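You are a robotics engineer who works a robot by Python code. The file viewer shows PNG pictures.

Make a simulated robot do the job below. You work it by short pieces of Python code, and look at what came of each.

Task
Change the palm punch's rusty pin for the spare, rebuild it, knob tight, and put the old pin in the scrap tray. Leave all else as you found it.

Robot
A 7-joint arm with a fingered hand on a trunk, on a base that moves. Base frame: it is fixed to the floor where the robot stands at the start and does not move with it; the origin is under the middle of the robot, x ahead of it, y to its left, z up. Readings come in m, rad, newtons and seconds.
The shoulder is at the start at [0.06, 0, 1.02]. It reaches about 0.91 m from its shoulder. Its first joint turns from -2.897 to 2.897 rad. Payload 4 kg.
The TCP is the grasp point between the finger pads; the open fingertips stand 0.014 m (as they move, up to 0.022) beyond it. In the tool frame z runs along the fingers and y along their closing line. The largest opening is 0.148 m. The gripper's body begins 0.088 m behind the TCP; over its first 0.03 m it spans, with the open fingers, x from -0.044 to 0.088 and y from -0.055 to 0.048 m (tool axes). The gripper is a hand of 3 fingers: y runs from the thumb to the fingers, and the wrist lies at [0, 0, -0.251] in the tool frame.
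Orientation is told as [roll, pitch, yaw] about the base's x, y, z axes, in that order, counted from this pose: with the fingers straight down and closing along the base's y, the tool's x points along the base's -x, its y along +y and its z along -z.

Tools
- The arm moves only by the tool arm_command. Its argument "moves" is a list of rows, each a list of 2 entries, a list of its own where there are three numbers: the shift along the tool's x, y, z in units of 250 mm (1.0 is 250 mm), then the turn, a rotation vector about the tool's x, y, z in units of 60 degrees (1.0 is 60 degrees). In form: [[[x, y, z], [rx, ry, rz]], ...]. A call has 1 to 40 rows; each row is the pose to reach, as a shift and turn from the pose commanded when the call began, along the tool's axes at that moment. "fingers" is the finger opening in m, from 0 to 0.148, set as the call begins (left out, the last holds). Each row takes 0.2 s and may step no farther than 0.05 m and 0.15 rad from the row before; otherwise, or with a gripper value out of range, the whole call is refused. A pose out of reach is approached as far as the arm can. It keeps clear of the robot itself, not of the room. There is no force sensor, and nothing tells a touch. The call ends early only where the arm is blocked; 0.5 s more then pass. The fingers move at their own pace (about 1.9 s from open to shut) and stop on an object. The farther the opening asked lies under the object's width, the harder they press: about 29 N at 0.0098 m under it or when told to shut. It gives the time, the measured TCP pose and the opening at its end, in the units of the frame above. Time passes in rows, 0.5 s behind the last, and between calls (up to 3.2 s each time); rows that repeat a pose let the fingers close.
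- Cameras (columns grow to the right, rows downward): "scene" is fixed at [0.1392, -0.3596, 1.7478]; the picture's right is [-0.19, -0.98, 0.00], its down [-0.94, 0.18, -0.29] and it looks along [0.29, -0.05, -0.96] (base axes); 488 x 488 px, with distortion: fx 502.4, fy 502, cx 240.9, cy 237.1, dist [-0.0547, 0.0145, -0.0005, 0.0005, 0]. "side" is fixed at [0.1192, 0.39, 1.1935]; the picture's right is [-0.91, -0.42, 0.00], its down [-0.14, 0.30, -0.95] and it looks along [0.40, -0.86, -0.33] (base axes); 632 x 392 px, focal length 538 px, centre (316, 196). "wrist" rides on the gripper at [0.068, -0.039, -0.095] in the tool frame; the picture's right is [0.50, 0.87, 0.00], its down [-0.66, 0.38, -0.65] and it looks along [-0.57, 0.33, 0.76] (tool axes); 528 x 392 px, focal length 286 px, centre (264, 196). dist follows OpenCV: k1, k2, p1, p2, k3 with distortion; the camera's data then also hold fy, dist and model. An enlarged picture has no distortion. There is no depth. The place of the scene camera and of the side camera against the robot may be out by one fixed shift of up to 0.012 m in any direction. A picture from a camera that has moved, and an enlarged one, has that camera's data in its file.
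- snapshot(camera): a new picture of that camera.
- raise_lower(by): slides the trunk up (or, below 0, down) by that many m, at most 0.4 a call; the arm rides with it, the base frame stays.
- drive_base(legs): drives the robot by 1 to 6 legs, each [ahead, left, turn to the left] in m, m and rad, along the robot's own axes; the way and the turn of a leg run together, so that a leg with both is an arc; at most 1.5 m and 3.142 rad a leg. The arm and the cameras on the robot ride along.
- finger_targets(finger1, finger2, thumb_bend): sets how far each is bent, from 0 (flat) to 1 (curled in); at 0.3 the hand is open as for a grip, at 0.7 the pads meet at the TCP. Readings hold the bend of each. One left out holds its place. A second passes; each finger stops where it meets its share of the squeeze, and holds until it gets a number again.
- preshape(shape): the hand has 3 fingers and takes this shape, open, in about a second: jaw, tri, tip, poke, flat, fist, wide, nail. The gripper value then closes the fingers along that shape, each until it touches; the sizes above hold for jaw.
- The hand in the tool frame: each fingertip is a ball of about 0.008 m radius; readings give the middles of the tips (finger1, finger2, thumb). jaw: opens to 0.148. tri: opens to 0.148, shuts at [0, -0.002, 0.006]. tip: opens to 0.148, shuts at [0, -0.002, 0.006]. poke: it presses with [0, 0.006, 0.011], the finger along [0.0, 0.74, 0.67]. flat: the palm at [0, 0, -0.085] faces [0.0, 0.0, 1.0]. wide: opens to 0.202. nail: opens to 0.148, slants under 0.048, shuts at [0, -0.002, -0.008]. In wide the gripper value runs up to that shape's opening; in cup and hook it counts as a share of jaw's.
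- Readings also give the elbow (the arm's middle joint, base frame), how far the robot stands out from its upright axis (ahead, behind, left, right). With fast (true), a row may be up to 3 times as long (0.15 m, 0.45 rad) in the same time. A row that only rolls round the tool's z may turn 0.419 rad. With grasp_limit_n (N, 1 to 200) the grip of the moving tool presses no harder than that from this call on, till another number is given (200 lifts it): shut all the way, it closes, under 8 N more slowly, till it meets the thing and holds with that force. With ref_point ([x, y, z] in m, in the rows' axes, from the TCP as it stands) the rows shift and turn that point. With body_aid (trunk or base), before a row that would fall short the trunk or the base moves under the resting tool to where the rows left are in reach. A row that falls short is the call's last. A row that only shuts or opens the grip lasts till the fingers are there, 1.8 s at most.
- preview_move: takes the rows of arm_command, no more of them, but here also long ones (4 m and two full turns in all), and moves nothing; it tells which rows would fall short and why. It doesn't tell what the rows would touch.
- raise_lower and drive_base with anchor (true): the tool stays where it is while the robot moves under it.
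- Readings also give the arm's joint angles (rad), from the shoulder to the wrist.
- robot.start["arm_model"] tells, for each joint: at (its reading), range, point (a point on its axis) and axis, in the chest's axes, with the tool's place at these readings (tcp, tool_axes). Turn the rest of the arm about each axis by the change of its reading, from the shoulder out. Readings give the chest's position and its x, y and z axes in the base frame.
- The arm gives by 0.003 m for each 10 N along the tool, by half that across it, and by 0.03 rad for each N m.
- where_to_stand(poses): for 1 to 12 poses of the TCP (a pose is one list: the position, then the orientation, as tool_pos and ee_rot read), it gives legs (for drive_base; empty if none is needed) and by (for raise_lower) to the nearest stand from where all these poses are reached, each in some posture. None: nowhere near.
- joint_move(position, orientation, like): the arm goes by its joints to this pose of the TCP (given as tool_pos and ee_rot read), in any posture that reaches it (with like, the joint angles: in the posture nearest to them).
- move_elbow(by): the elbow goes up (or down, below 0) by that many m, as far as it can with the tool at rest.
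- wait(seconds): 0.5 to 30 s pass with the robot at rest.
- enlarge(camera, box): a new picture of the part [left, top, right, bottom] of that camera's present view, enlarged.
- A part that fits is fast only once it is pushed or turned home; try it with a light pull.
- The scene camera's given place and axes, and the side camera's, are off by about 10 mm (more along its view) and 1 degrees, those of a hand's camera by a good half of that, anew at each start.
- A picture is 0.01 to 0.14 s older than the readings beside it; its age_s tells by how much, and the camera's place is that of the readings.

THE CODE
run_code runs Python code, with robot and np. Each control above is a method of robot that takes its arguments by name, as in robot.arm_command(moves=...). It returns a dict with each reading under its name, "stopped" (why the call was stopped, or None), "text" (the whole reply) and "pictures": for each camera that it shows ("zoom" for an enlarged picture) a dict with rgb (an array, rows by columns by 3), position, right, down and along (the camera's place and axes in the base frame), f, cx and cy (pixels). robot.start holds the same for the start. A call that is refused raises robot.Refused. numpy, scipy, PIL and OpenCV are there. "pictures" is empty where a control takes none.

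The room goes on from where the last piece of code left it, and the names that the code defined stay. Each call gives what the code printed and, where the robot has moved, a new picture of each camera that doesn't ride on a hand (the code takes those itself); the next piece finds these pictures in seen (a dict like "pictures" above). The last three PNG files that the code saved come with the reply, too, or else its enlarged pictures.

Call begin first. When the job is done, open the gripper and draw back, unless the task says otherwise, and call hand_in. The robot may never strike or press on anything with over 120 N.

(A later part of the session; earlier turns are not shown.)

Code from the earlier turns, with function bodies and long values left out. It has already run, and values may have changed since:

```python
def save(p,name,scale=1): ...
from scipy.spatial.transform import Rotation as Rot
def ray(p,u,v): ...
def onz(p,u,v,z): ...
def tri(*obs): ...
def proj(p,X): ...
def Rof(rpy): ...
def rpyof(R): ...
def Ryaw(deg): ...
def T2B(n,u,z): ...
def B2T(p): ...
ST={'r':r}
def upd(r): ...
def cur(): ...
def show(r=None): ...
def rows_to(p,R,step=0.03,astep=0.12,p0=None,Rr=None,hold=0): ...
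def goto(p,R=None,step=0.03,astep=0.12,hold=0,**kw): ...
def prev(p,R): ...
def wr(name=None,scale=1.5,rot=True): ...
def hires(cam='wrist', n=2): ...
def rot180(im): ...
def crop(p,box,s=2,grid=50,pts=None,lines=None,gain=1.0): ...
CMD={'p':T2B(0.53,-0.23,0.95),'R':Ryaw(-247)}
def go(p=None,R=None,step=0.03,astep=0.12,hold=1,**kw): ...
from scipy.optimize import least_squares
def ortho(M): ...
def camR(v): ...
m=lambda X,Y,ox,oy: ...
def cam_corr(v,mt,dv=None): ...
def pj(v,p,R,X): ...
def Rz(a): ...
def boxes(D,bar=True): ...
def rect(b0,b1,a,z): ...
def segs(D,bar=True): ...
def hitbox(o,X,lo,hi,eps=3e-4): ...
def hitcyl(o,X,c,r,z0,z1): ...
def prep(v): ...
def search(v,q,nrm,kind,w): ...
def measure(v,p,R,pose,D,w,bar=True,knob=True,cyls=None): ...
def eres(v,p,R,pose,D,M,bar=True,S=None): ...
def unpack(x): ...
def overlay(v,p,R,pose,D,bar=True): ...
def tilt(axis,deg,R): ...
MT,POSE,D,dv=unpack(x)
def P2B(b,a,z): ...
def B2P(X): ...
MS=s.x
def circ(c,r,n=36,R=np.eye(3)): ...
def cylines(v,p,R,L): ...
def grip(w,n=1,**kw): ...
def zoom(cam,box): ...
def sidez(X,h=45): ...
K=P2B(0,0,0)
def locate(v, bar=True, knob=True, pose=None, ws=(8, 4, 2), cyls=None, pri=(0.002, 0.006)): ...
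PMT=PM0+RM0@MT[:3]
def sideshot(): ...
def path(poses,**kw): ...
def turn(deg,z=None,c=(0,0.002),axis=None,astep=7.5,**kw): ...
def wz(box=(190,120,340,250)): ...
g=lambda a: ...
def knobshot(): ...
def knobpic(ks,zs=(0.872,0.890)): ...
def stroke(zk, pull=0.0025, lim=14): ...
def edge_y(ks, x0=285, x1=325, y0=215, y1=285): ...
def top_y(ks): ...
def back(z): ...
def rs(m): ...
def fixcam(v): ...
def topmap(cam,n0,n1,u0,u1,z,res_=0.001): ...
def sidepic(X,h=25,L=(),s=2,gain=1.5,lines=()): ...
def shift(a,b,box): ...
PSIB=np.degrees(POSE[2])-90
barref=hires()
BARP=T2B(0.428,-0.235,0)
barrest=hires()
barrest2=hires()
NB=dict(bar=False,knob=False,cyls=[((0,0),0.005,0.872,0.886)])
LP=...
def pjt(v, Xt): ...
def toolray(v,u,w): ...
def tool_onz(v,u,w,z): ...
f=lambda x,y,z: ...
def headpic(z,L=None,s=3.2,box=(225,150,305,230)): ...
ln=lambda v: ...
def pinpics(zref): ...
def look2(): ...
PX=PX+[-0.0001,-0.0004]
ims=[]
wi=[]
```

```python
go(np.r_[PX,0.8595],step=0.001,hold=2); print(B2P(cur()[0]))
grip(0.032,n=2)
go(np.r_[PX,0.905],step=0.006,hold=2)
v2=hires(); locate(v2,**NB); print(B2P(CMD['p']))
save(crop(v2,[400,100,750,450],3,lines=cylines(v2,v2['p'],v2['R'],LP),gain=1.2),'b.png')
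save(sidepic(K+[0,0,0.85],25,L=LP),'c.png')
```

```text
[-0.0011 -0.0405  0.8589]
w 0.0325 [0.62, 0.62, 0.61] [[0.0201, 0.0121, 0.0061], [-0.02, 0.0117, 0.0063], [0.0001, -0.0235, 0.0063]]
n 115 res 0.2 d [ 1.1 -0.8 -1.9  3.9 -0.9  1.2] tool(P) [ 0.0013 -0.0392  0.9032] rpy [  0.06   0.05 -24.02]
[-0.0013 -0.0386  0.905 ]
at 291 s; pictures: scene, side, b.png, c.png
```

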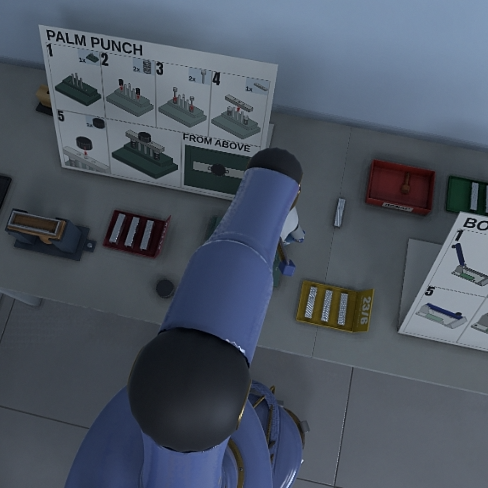

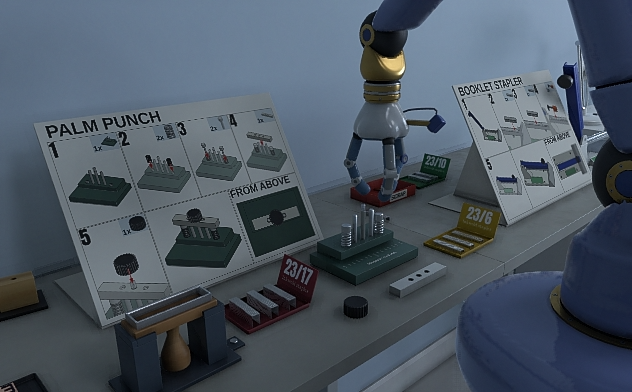

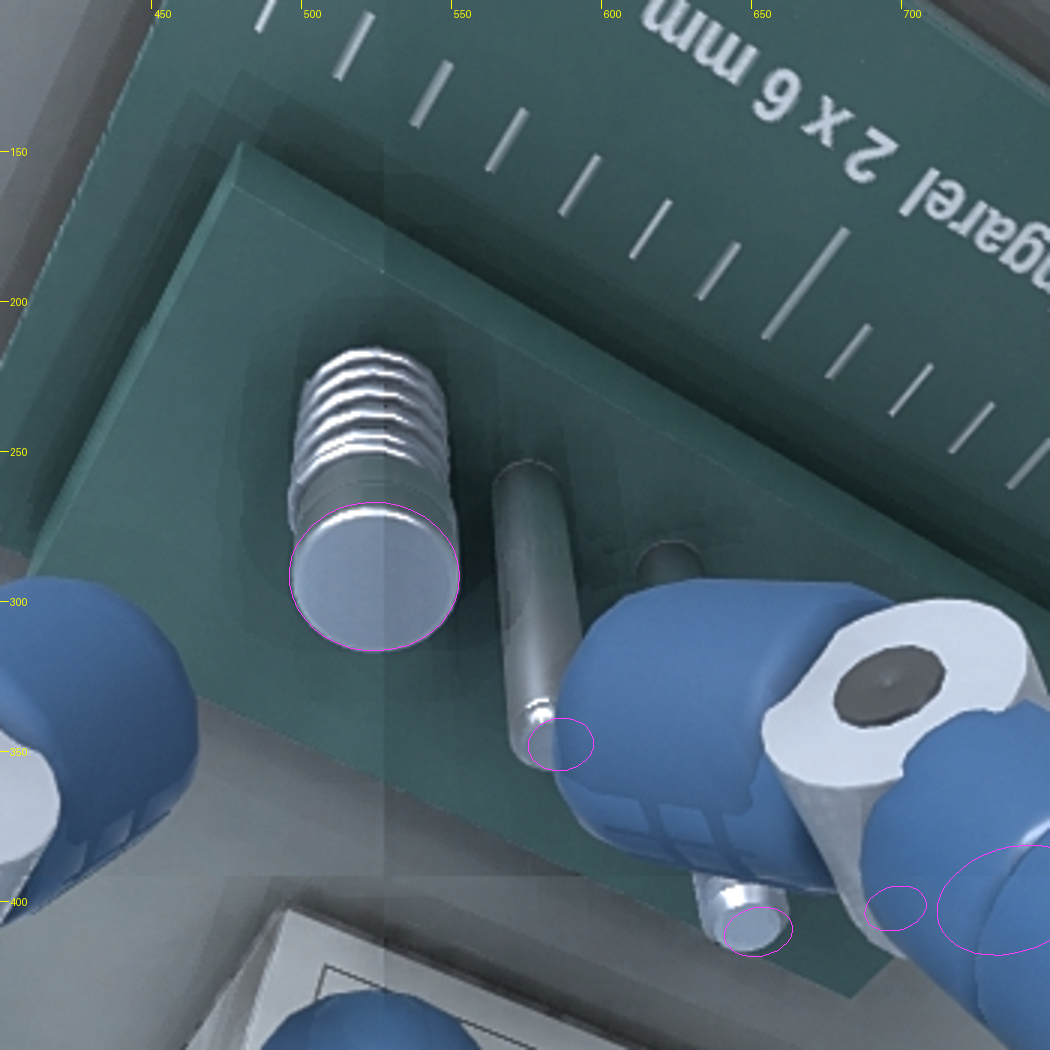

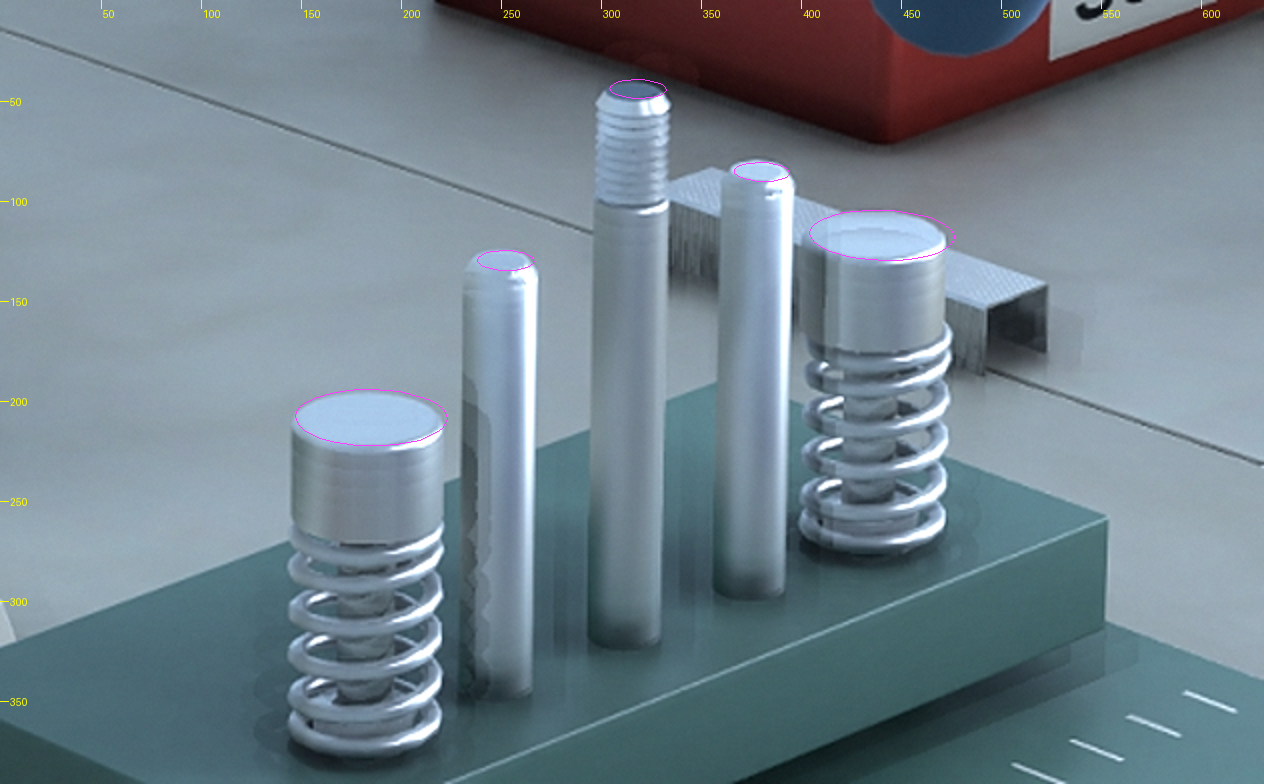

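```python
grip(0.06)
go(P2B(-0.02,-0.03,0.93),step=0.02)
go(BARP+[0,0,0.93],Ryaw(PSIB),step=0.025); ST['psi']=PSIB
go(BARP+[0,0,0.83],step=0.02,hold=2); show()
v=hires()
print(shift(barrest2,v,(560,90,680,200)),shift(barrest2,v,(430,230,580,340)))
go(BARP+[0,0,0.7975],step=0.008,hold=2); show()
v2=hires()
print(shift(barrest,v2,(560,90,730,230)),shift(barrest,v2,(430,300,580,470)),shift(barrest,v2,(350,470,470,550)))
save(np.hstack([crop(x,[300,50,780,600],1.35,gain=1.3) for x in (barrest,v2)]),'a.png')
```

```text
w 0.0601 [0.54, 0.54, 0.54] [[0.0324, 0.0171, 0.006], [-0.0336, 0.0196, 0.006], [0.0003, -0.0378, 0.0054]]
t 297.4 pos [ 0.3056 -0.3788  0.8295] T [ 0.4269 -0.2338  0.8295] rpy [   0.06   -0.11 -113.9 ] w 0.0605 q [-0.051, 0.209, -0.059, 2.416, 0.021, 0.518, 0.007] elb [0.1297, -0.3026, 1.343]
[ 2.05 -4.1   1.  ] [ 1.98 -2.56  0.99]
t 298.9 pos [ 0.3067 -0.3807  0.7968] T [ 0.4286 -0.2351  0.7968] rpy [   0.06   -0.11 -113.9 ] w 0.0605 q [-0.044, 0.309, -0.051, 2.429, 0.035, 0.403, -0.005] elb [0.1585, -0.3151, 1.3301]
[-1.19 -6.23  1.  ] [ 0.44 -4.91  0.97] [ 1.85 -5.08  0.99]
at 299 s; pictures: scene, side, a.png
```

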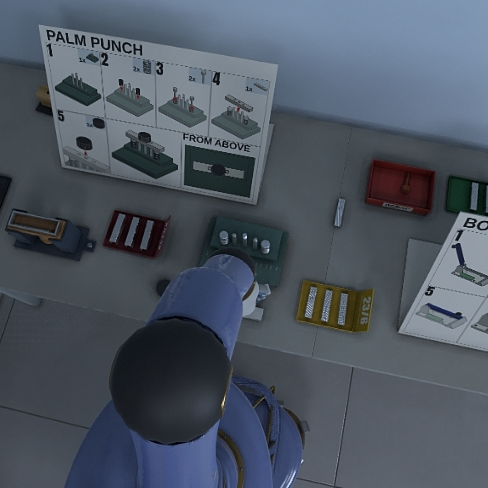

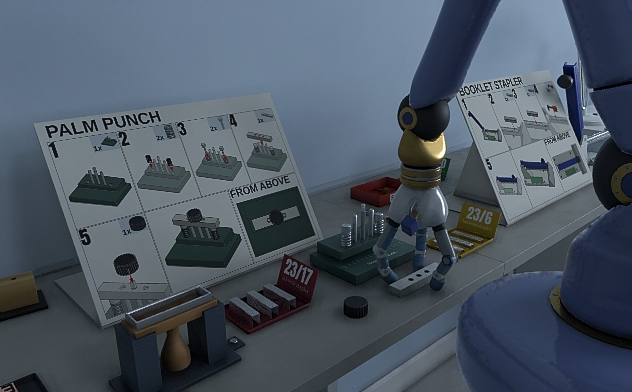

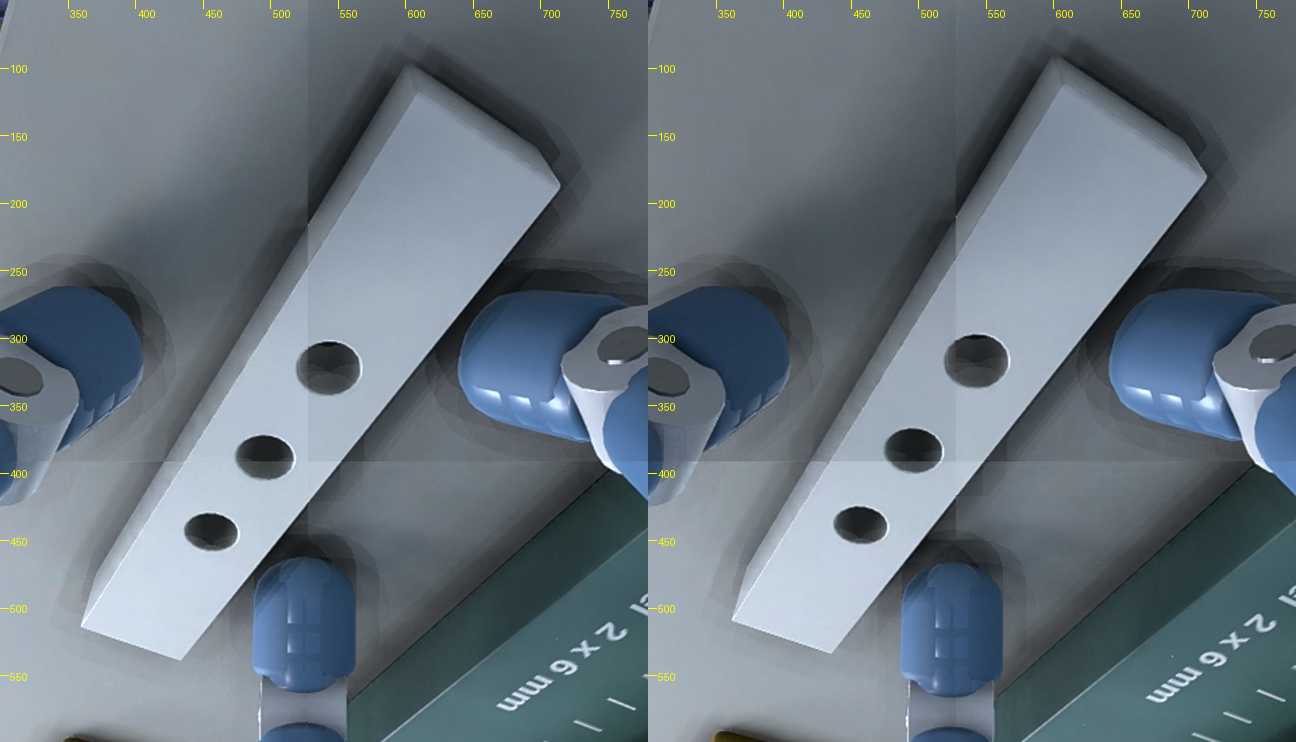

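```python
go(BARP+[0,0,0.7958],Ryaw(PSIB+0.3),hold=1)
grip(0.036,grasp_limit_n=20)
grip(0.027,n=2)
go(BARP+[0,0,0.802],step=0.002,hold=1)
go(BARP+[0,0,0.83],step=0.006,hold=2); show(); print(ST['r']['fingertips'])
# bar pose in the tool frame from its edges. bar frame: x across (b), y along (a), z up, origin at the middle of its top
def barsegs():
    hb,ha,h=0.011,0.058,0.014
    S=rect(-hb,hb,ha,0.)+rect(-hb,hb,ha,-h)+[(np.array([sb*hb,sa*ha,0.]),np.array([sb*hb,sa*ha,-h])) for sb in (-1,1) for sa in (-1,1)]
    X=[];Tn=[]
    for a,b in S:
        n=max(3,int(np.linalg.norm(b-a)/0.003)); f=(np.arange(n)+0.75)/(n+0.5); X+=list(a+(b-a)*f[:,None]); Tn+=[(b-a)/np.linalg.norm(b-a)]*n
    return np.array(X),np.array(Tn)
BX,BT=barsegs()
RB0=np.array([[0,1,0],[1,0,0],[0,0,-1.]])  # tool <- bar
def fitbar(v,x0=None,ws=(8,4,2)):
    prep(v); x=np.array([0,-0.006,-0.001,0,0,0.]) if x0 is None else x0.copy()
    def W(x,X): return X@(RB0@Rot.from_rotvec(x[3:]).as_matrix()).T+x[:3]
    for w in ws:
        Rb=RB0@Rot.from_rotvec(x[3:]).as_matrix(); oc=Rb.T@(PMT-x[:3])
        vis=~hitbox(oc,BX,np.array([-0.011,-0.058,-0.014]),np.array([0.011,0.058,0]),eps=1e-4)
        X=BX[vis]; q=pjt(v,W(x,X)); tg=pjt(v,W(x,X+BT[vis]*1e-4))-q; tg/=np.linalg.norm(tg,axis=1)[:,None]; nrm=np.c_[tg[:,1],-tg[:,0]]
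        off,ok=search(v,q,nrm,'e',w); ok&=np.abs(X[:,1])>0.027
        Q=(q+nrm*off[:,None])[ok];N=nrm[ok];X=X[ok]
        s=least_squares(lambda x:np.r_[np.arcsinh(((pjt(v,W(x,X))-Q)*N).sum(1)/0.5)*0.5,x[3:]/0.1],x,x_scale=1e-3); x=s.x
    print('bar in tool',(x[:3]*1000).round(2),'rot(b,a,z) deg',np.degrees(x[3:]).round(2),len(X),np.median(np.abs(s.fun)).round(2))
    L=[pjt(v,W(x,np.array([a,b])))-0.5 for a,b in rect(-0.011,0.011,0.058,0.)+rect(-0.011,0.011,0.058,-0.014)]+[pjt(v,W(x,circ([0,a,0],0.0048)))-0.5 for a in (-0.02,0,0.02)]
    return x,L
xr,_=fitbar(barref); x_,_=fitbar(barrest)
v=hires(); xb,L=fitbar(v)
save(crop(v,[300,50,780,600],2,lines=L,gain=1.3),'a.png')
save(sidepic(BARP+[0,0,0.825],35),'b.png')
```

```text
w 0.0357 [0.6, 0.6, 0.61] [[0.0241, 0.0132, 0.0059], [-0.0232, 0.0139, 0.0068], [0.0007, -0.0258, 0.0059]]
w 0.0284 [0.68, 0.68, 0.61] [[0.0109, 0.0093, 0.0029], [-0.0109, 0.0092, 0.0025], [-0.0006, -0.0226, 0.0062]]
t 305.4 pos [ 0.3064 -0.3817  0.8291] T [ 0.4287 -0.2361  0.8291] rpy [   0.06   -0.11 -113.9 ] w 0.0292 q [-0.051, 0.208, -0.059, 2.416, 0.021, 0.52, 0.005] elb [0.1308, -0.3031, 1.342]
[[0.0113, 0.0092, 0.0031], [-0.0103, 0.0095, 0.0028], [-0.0004, -0.0248, 0.006]]
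bar in tool [ 0.74 -6.56 -0.28] rot(b,a,z) deg [-0.8   0.45  0.1 ] 75 0.16
bar in tool [ 0.65 -6.8   0.49] rot(b,a,z) deg [-0.56 -0.38 -0.19] 88 0.1
bar in tool [ 1.15 -6.89  0.17] rot(b,a,z) deg [-1.16 -3.94 -0.11] 80 0.15
at 305 s; pictures: scene, side, a.png, b.png
```

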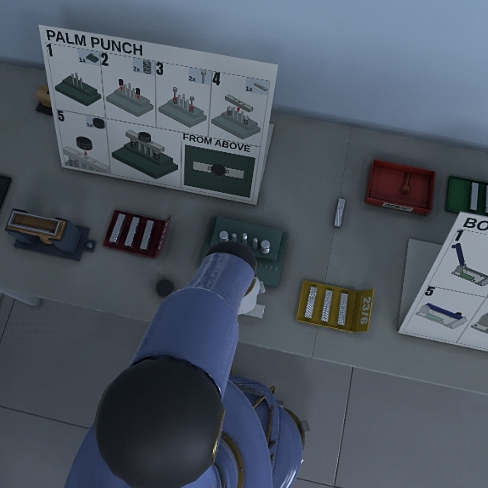

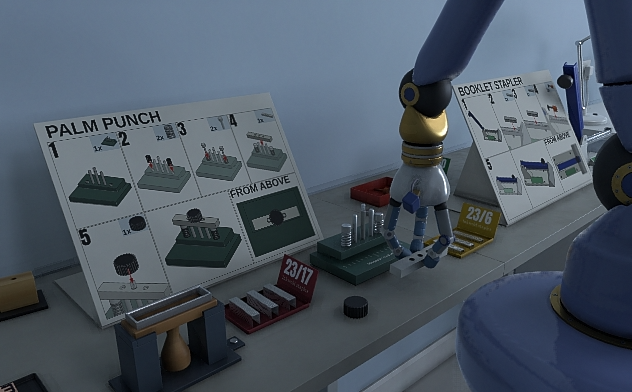

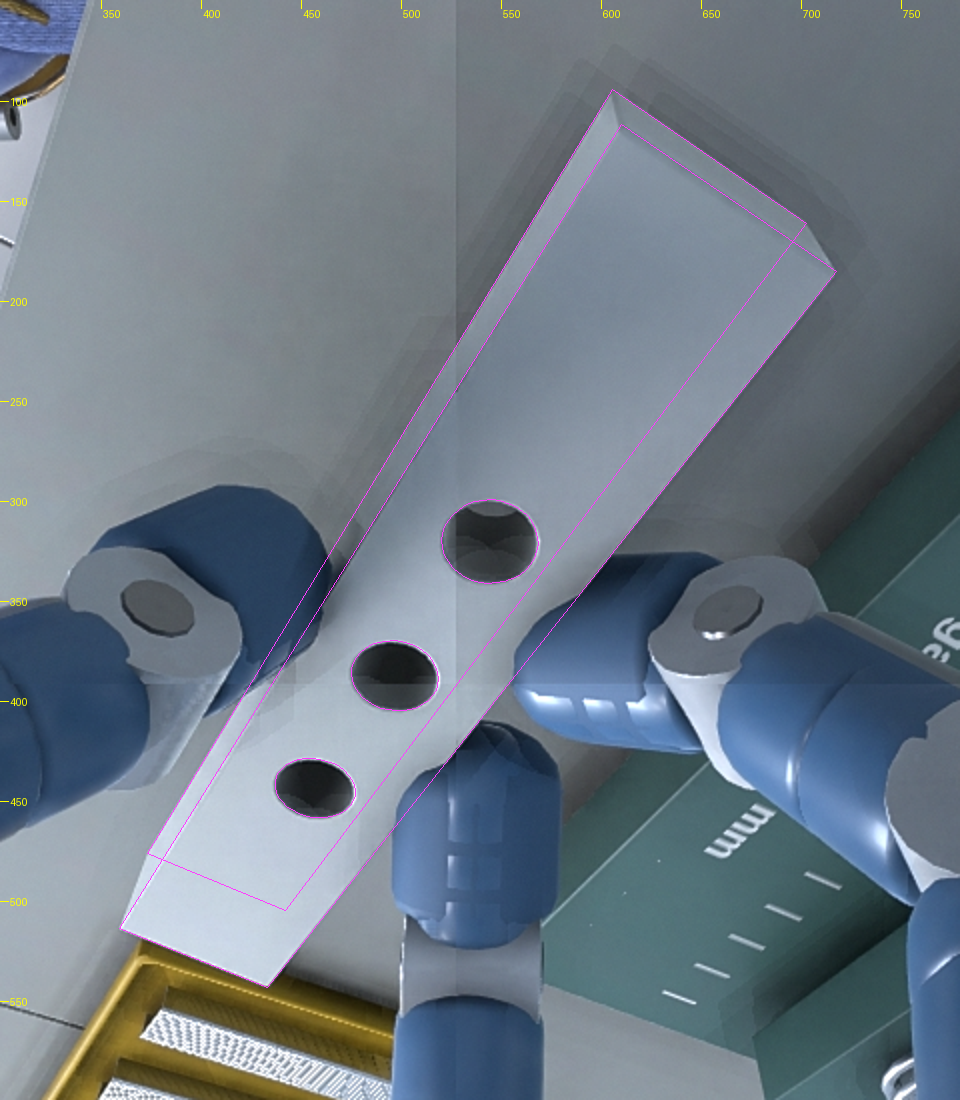

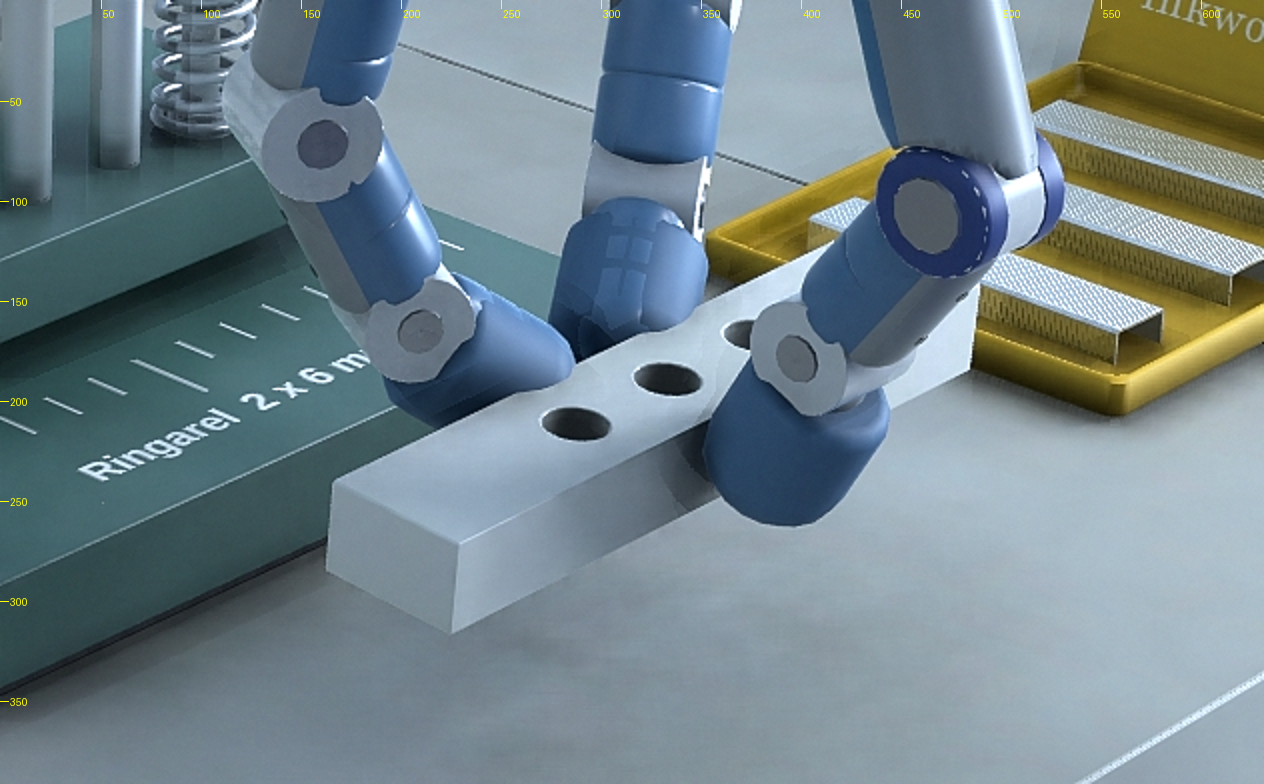

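```python
go(BARP+[0,0,0.801],step=0.006,hold=2)
v=hires(); xb,L=fitbar(v,xb)
r=upd(robot.wait(seconds=6)); print(r['fingertips'],r['width'])
v=hires(); xb,L=fitbar(v,xb)
```

```text
bar in tool [ 1.21 -6.94  0.09] rot(b,a,z) deg [-1.48 -4.26 -0.11] 80 0.12
[[0.0113, 0.0092, 0.0031], [-0.0103, 0.0095, 0.0028], [-0.0004, -0.0248, 0.006]] 0.0292
bar in tool [ 1.07 -6.94  0.25] rot(b,a,z) deg [ 0.18 -3.28 -0.08] 82 0.12
at 313 s; pictures: scene, side, 631_zoom.png, 632_zoom.png, 633_zoom.png
```

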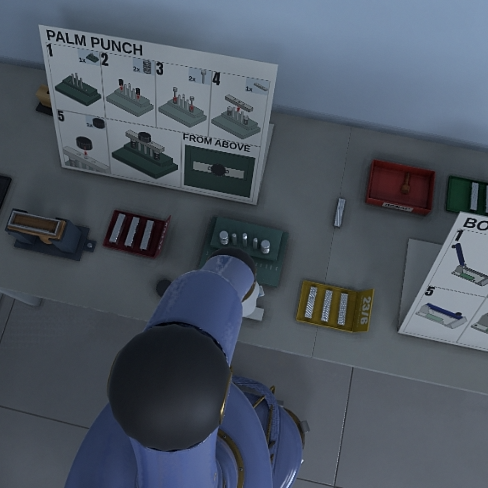

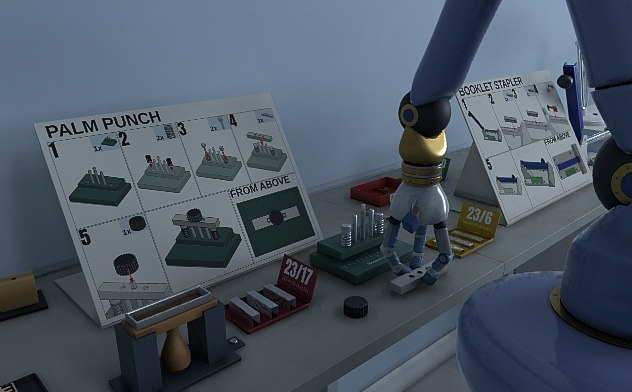

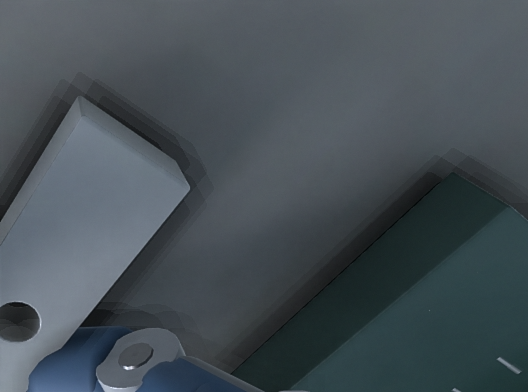

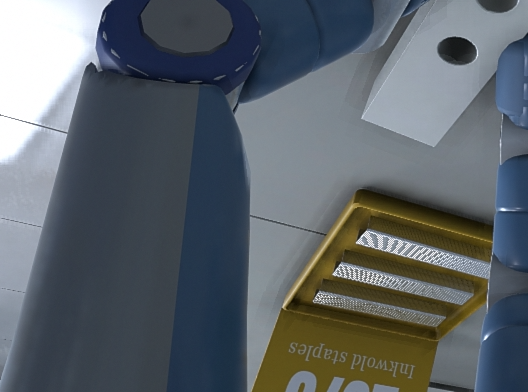

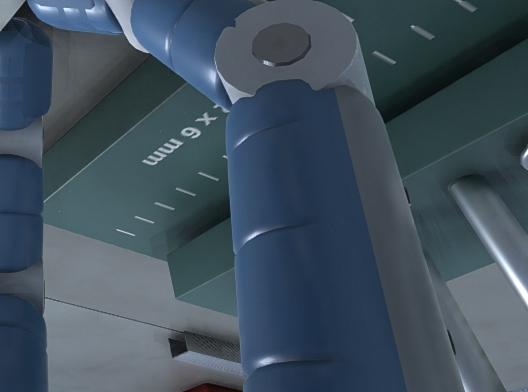

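```python
go(BARP+[0,0,0.7958],step=0.002,hold=1)
grip(0.05,n=2)
go(BARP+[0,0,0.7955],hold=1)
grip(0.038)
grip(0.031,n=2)
v=hires(); xb,L=fitbar(v)
go(BARP+[0,0,0.802],step=0.002,hold=2); print(ST['r']['fingertips'],ST['r']['width'])
v=hires(); xb,L=fitbar(v,xb)
r=upd(robot.wait(seconds=5)); print(r['fingertips'],r['width'])
v=hires(); xb,L=fitbar(v,xb)
save(crop(v,[300,50,780,600],2,lines=L,gain=1.3),'a.png')
```

```text
w 0.0513 [0.56, 0.56, 0.56] [[0.029, 0.0173, 0.0057], [-0.029, 0.0166, 0.0061], [0.0002, -0.0331, 0.0063]]
w 0.0383 [0.61, 0.61, 0.59] [[0.0218, 0.0122, 0.0054], [-0.0217, 0.0123, 0.0055], [-0.0004, -0.0257, 0.0049]]
w 0.0315 [0.67, 0.67, 0.6] [[0.0114, 0.0106, 0.0024], [-0.0123, 0.0099, 0.0028], [0.0004, -0.0246, 0.005]]
bar in tool [ 0.77 -7.23  0.51] rot(b,a,z) deg [-0.21 -2.   -0.6 ] 89 0.09
[[0.0168, 0.0111, 0.0049], [-0.0183, 0.0119, 0.0048], [0.0008, -0.0239, 0.0059]] 0.0304
bar in tool [ 0.75 -6.34  5.67] rot(b,a,z) deg [-0.21  2.73 -0.39] 84 0.1
[[0.0183, 0.0107, 0.0051], [-0.0183, 0.0119, 0.0048], [0.0, -0.0252, 0.0056]] 0.0303
bar in tool [ 0.82 -6.42  5.95] rot(b,a,z) deg [-0.24  1.63  0.02] 86 0.09
at 325 s; pictures: scene, side, a.png
```

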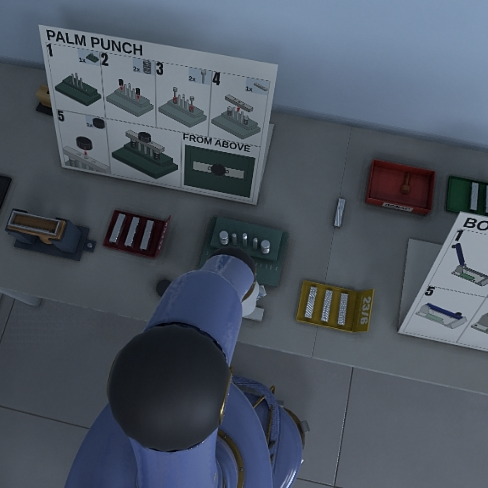

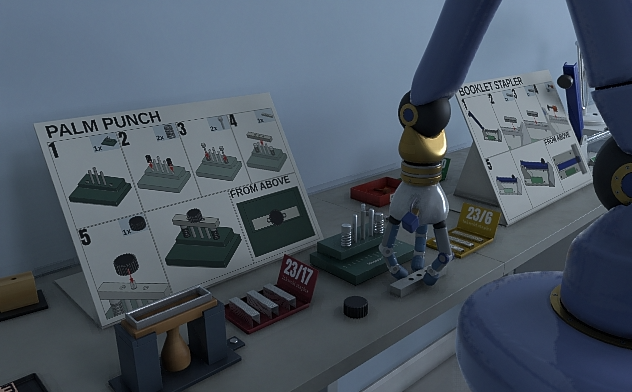

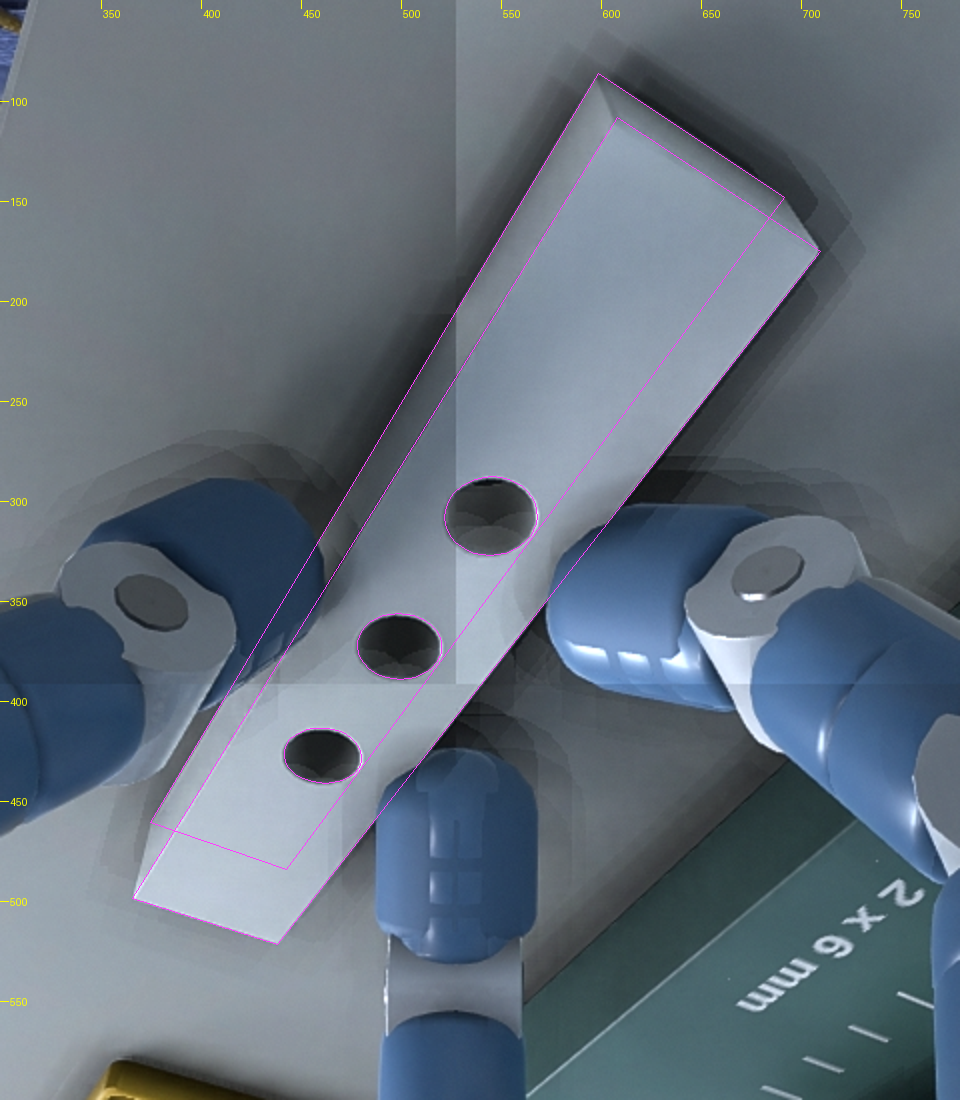

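```python
grip(0.05,n=2)
go(BARP+[0,0,0.7955],step=0.003,hold=2)
v=hires(); xb,L=fitbar(v)
grip(0.036)
grip(0.027,n=2)
r=upd(robot.wait(seconds=2)); print(r['fingertips'],r['width'])
v=hires(); xb,L=fitbar(v)
go(BARP+[0,0,0.802],step=0.002,hold=2); print(ST['r']['fingertips'],ST['r']['width'])
v=hires(); xb,L=fitbar(v,xb)
r=upd(robot.wait(seconds=4)); print(r['fingertips'],r['width'])
v=hires(); xb,L=fitbar(v,xb)
save(crop(v,[300,50,780,600],2,lines=L,gain=1.3),'a.png')
```

```text
w 0.0493 [0.56, 0.56, 0.57] [[0.0287, 0.0164, 0.0057], [-0.0284, 0.017, 0.0059], [0.0002, -0.0326, 0.0058]]
bar in tool [ 0.76 -6.83  0.6 ] rot(b,a,z) deg [-0.23 -0.13  0.14] 86 0.11
w 0.0334 [0.65, 0.66, 0.61] [[0.0148, 0.0113, 0.003], [-0.0144, 0.0109, 0.0034], [-0.0007, -0.0247, 0.0051]]
w 0.0286 [0.7, 0.7, 0.61] [[0.0077, 0.0091, 0.0014], [-0.0077, 0.0098, 0.0013], [-0.0003, -0.0232, 0.0049]]
[[0.01, 0.0113, 0.0022], [-0.0098, 0.0107, 0.0021], [0.0, -0.0232, 0.0059]] 0.0293
bar in tool [ 0.78 -6.32  0.3 ] rot(b,a,z) deg [-0.21 -2.38 -0.06] 89 0.11
[[0.0107, 0.0118, 0.0018], [-0.0104, 0.0116, 0.0022], [0.0, -0.0232, 0.0059]] 0.0289
bar in tool [ 0.82 -6.13  0.76] rot(b,a,z) deg [-0.38 -2.63 -0.22] 83 0.11
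[[0.0166, 0.0124, 0.0049], [-0.0156, 0.0124, 0.0058], [0.0, -0.0245, 0.0068]] 0.0281
bar in tool [ 0.72 -5.6   3.45] rot(b,a,z) deg [-1.26  2.67 -0.67] 84 0.14
at 337 s; pictures: scene, side, a.png
```

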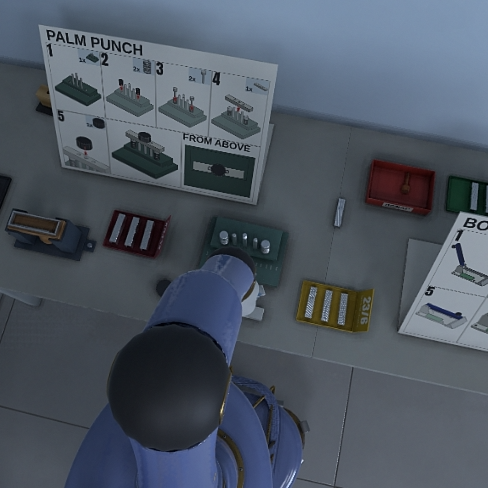

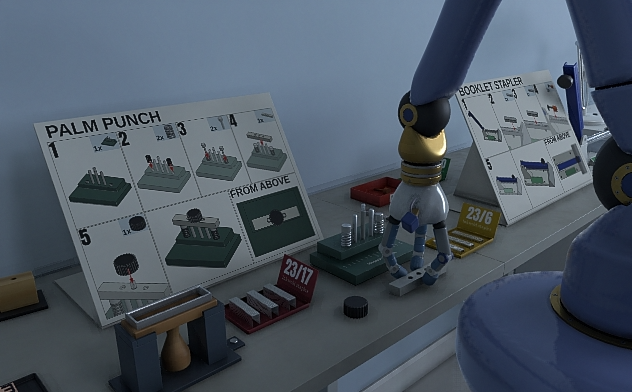

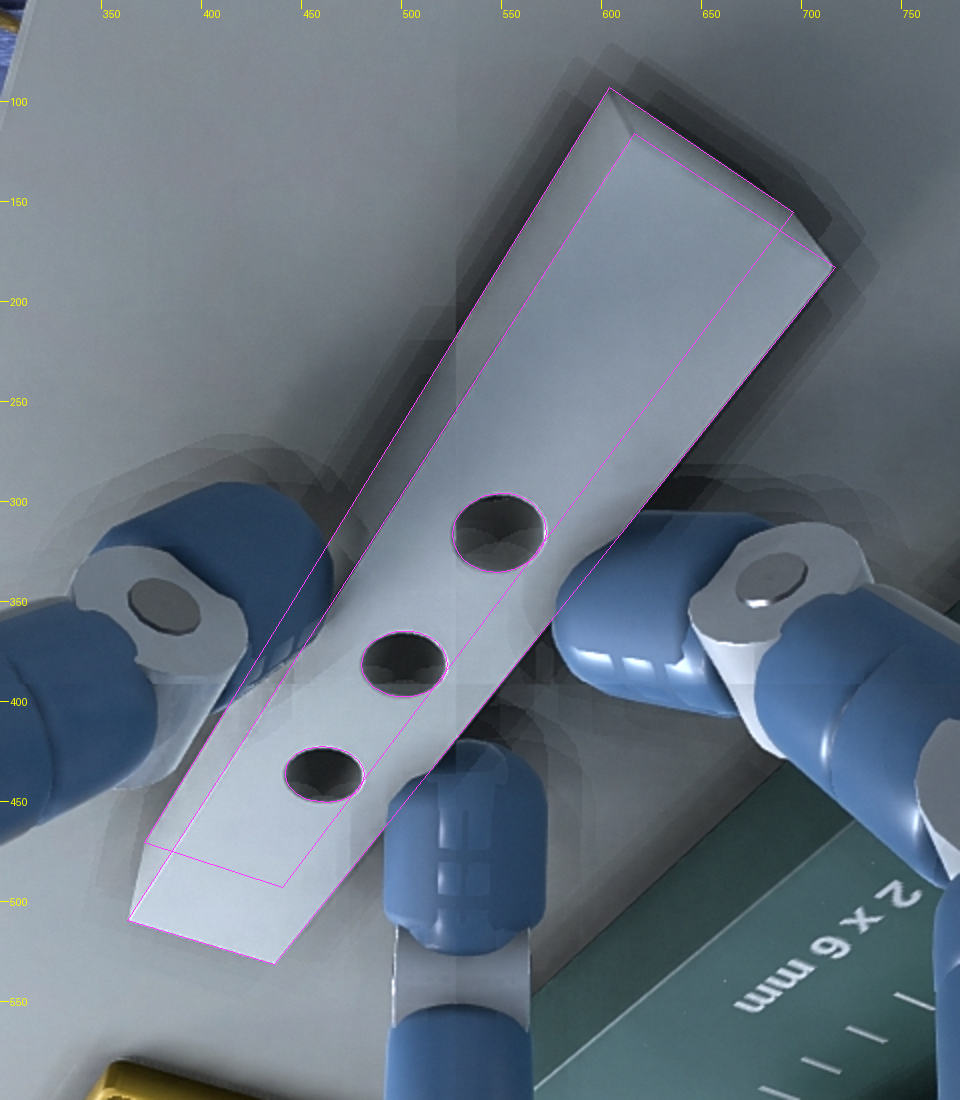

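```python
go(BARP+[0,0,0.7985],step=0.002,hold=1)
grip(0.05,n=2,grasp_limit_n=16)
go(BARP+[0,0,0.7957],step=0.003,hold=2)
v=hires(); xb,L=fitbar(v)
def ft(**kw):
    r=upd(robot.finger_targets(**kw)); print('w',r['width'],r['bend'],r['fingertips']); return r
ft(finger1=0.62,finger2=0.62,thumb_bend=0.59)
v=hires(); xb,L=fitbar(v,xb)
ft(thumb_bend=0.72)
v=hires(); xb,L=fitbar(v,xb)
r=upd(robot.wait(seconds=2)); print(r['bend'],r['fingertips'],r['width'])
v=hires(); xb,L=fitbar(v,xb)
save(crop(v,[300,50,780,600],2,lines=L,gain=1.3),'a.png')
```

```text
w 0.0496 [0.57, 0.57, 0.57] [[0.0277, 0.017, 0.006], [-0.0282, 0.0164, 0.0062], [-0.0002, -0.0334, 0.0063]]
bar in tool [ 0.49 -5.6   0.35] rot(b,a,z) deg [-0.25 -0.24 -1.04] 88 0.11
w 0.0281 [0.63, 0.64, 0.59] [[0.0176, 0.0111, 0.0059], [-0.0164, 0.0108, 0.0049], [-0.0003, -0.0291, 0.0063]]
bar in tool [ 0.26 -5.38  0.18] rot(b,a,z) deg [-0.01  1.66 -1.33] 31 0.3
w 0.0241 [0.62, 0.62, 0.67] [[0.0202, 0.0119, 0.0061], [-0.0187, 0.0118, 0.006], [0.0003, -0.0201, 0.0106]]
bar in tool [ 0.62 -5.13  2.65] rot(b,a,z) deg [-0.17 -7.3   0.7 ] 83 0.11
[0.62, 0.62, 0.67] [[0.0202, 0.0119, 0.0061], [-0.0188, 0.0122, 0.0052], [-0.0002, -0.0222, 0.0099]] 0.0239
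bar in tool [ 0.83 -6.59  0.97] rot(b,a,z) deg [  1.07 -12.12   1.2 ] 90 0.38
at 345 s; pictures: scene, side, a.png
```

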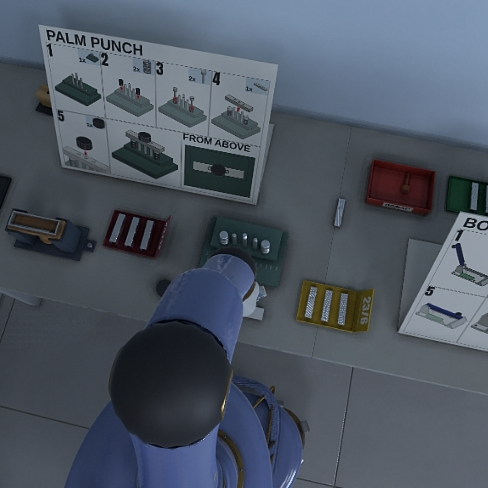

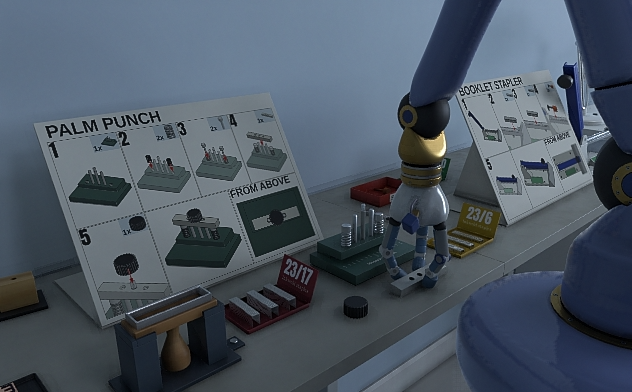

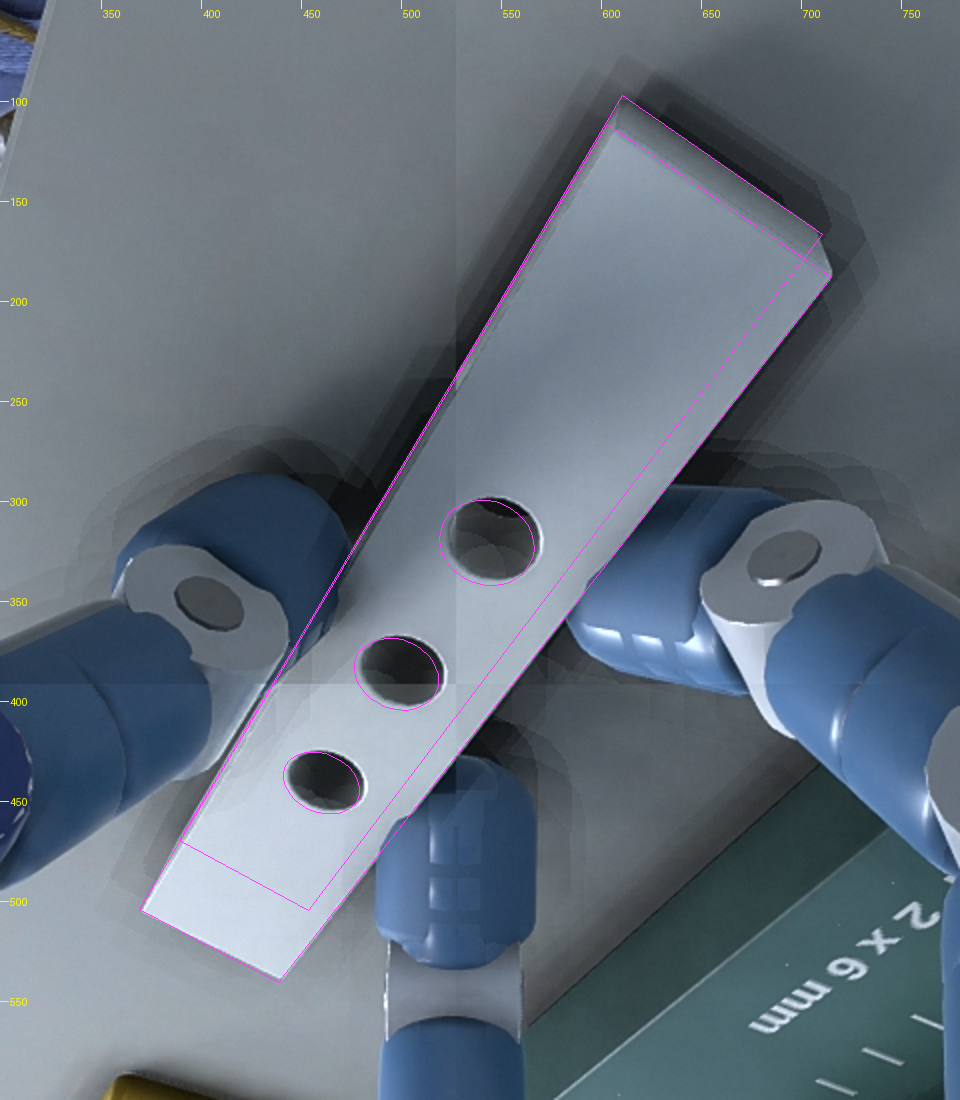

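```python
ft(finger1=0.58,finger2=0.58,thumb_bend=0.56)
v=hires(); xb,L=fitbar(v,ws=(12,6,3,2))
ft(finger1=0.62,finger2=0.62,thumb_bend=0.60)
v=hires(); xb,L=fitbar(v,xb)
ft(finger1=0.635,finger2=0.635,thumb_bend=0.635)
v=hires(); xb,L=fitbar(v,xb)
go(BARP+[0,0,0.802],step=0.002,hold=2); print(ST['r']['fingertips'],ST['r']['bend'])
v=hires(); xb,L=fitbar(v,xb)
r=upd(robot.wait(seconds=5)); print(r['bend'],r['fingertips'],r['width'])
v=hires(); xb,L=fitbar(v,xb)
save(crop(v,[300,50,780,600],2,lines=L,gain=1.3),'a.png')
```

```text
w 0.0585 [0.58, 0.57, 0.5] [[0.0254, 0.0147, 0.0059], [-0.0282, 0.0164, 0.0051], [-0.0005, -0.0535, 0.0093]]
bar in tool [ 0.47 -5.06  1.3 ] rot(b,a,z) deg [-0.17 -0.5   0.53] 89 0.11
w 0.0257 [0.62, 0.62, 0.6] [[0.0206, 0.0119, 0.006], [-0.0197, 0.0114, 0.006], [0.0002, -0.023, 0.0041]]
bar in tool [ 0.37 -5.36  0.01] rot(b,a,z) deg [-0.2   2.28 -0.06] 88 0.1
w 0.0228 [0.62, 0.63, 0.64] [[0.0184, 0.0115, 0.0074], [-0.0178, 0.0106, 0.0066], [0.0002, -0.0217, 0.0065]]
bar in tool [ 0.32 -5.66  1.62] rot(b,a,z) deg [-0.22 -0.93 -0.02] 85 0.08
[[0.0181, 0.0109, 0.0066], [-0.0178, 0.0115, 0.006], [0.0, -0.0233, 0.0077]] [0.62, 0.63, 0.64]
bar in tool [ 0.5  -6.31  1.68] rot(b,a,z) deg [-0.9  -2.45  0.41] 78 0.11
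[0.62, 0.63, 0.64] [[0.0181, 0.0109, 0.0066], [-0.0178, 0.0115, 0.006], [0.0, -0.0233, 0.0077]] 0.0228
bar in tool [ 0.51 -6.32  1.67] rot(b,a,z) deg [-0.9  -2.48  0.41] 77 0.1
at 354 s; pictures: scene, side, a.png
```

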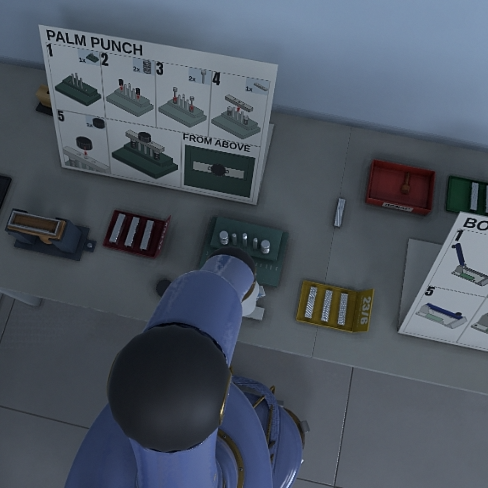

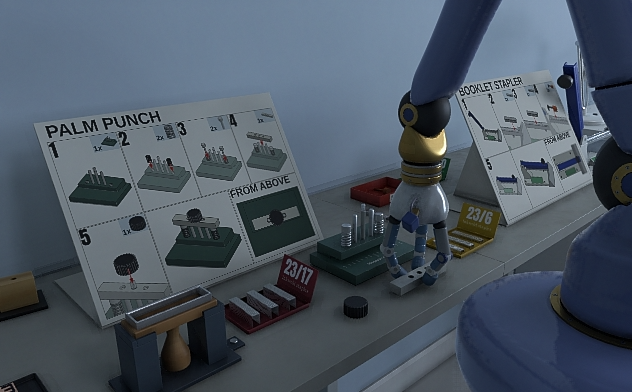

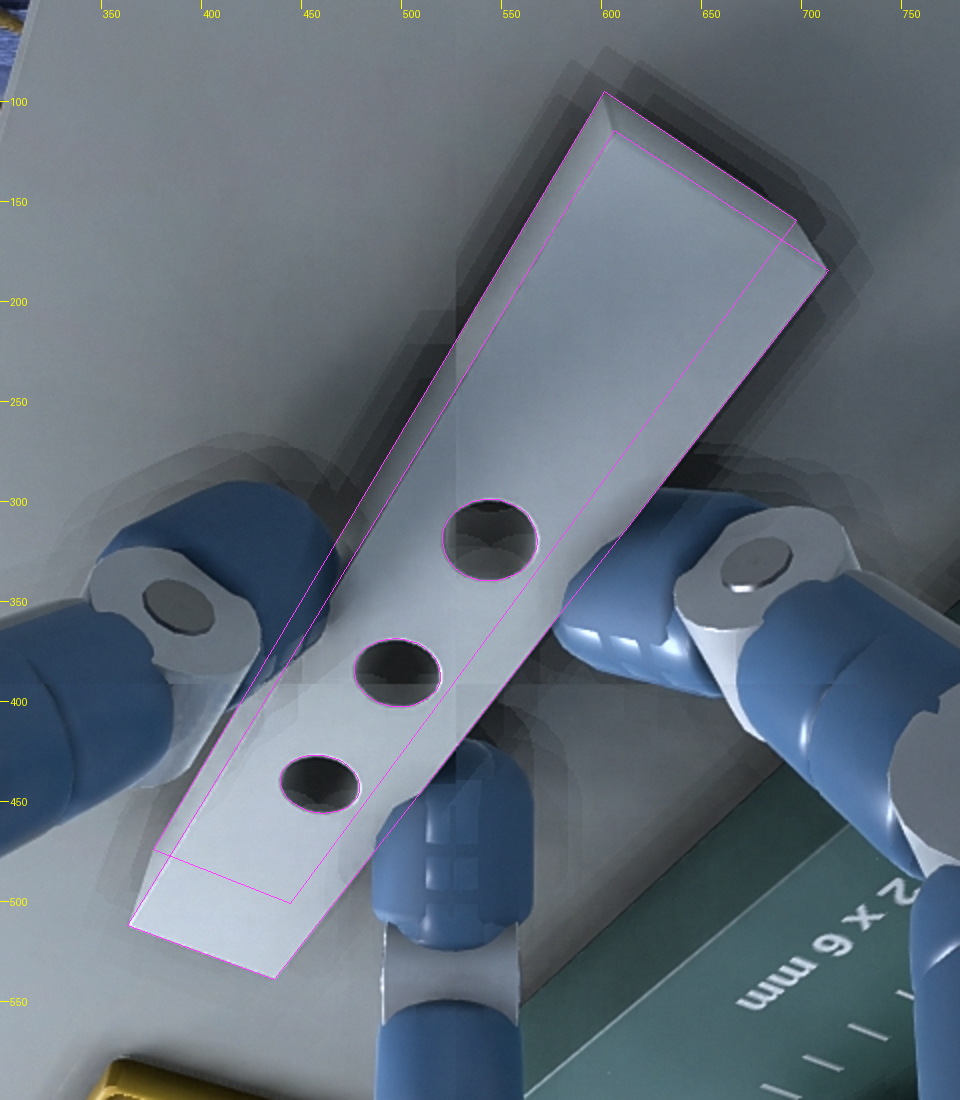

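```python
def bartarget(x,b=0,a=0,z=0.902,dyaw=0):
    Rb=RB0@Rot.from_rotvec(x[3:]-np.radians([-0.15,-0.15,0])).as_matrix()
    Rt=Rz(POSE[2]+np.radians(dyaw))@Rb.T
    return P2B(b,a,z)-Rt@x[:3],Rt
go(BARP+[0,0,0.83],step=0.006)
go(BARP+[0,0,0.925],step=0.015)
p,R=bartarget(xb,z=0.922); print(B2P(p),np.degrees(rpyof(R)))
go(p,R,step=0.012,hold=2)
v=hires(); xb,L=fitbar(v,xb)
p,R=bartarget(xb,z=0.903); go(p,R,step=0.005,hold=2); show()
def barlook(z,v=None):
    global xb
    v=hires(); xb,L=fitbar(v,xb,ws=(4,2))
    sa=sidez(K+[0,0,0.872],30); p,R=cam_corr(sa,MS)
    ln=[pj(sa,p,R,np.array([P2B(*a),P2B(*b)]))-0.5 for a,b in rect(-0.011,0.011,0.058,z)+rect(-0.011,0.011,0.058,z-0.014)]+cylines(sa,p,R,[(P2B(0,a,z),0.0048) for a in (-0.02,0,0.02)])
    save(crop(sa,[60,0,570,392],2.4,lines=ln,gain=1.4),'a.png')
    save(crop(v,[300,30,780,600],2,gain=1.4),'b.png')
    return v,sa
v,sa=barlook(0.903)
print('vs barref: ticks',shift(barref,v,(390,150,460,280)),'pin',shift(barref,v,(540,80,585,150)), 'xr',xr[:3]*1000)
```

```text
[ 0.0064 -0.0006  0.9234] [  -2.329     0.7421 -114.3095]
bar in tool [ 0.56 -6.17  2.07] rot(b,a,z) deg [-1.48 -2.05  0.26] 81 0.18
t 361.5 pos [ 0.417  -0.4256  0.9044] T [ 0.5477 -0.2346  0.9044] rpy [  -1.83    1.2  -114.48] w 0.0227 q [-0.03, 0.342, -0.056, 1.895, 0.051, 0.935, -0.014] elb [0.1693, -0.3216, 1.3263]
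bar in tool [ 0.56 -6.14  2.13] rot(b,a,z) deg [-1.54 -1.92  0.24] 76 0.16
vs barref: ticks [7.08 1.99 0.98] pin [ 3.1  -7.94  0.81] xr [ 0.7397 -6.5596 -0.2772]
at 362 s; pictures: scene, side, a.png, b.png
```

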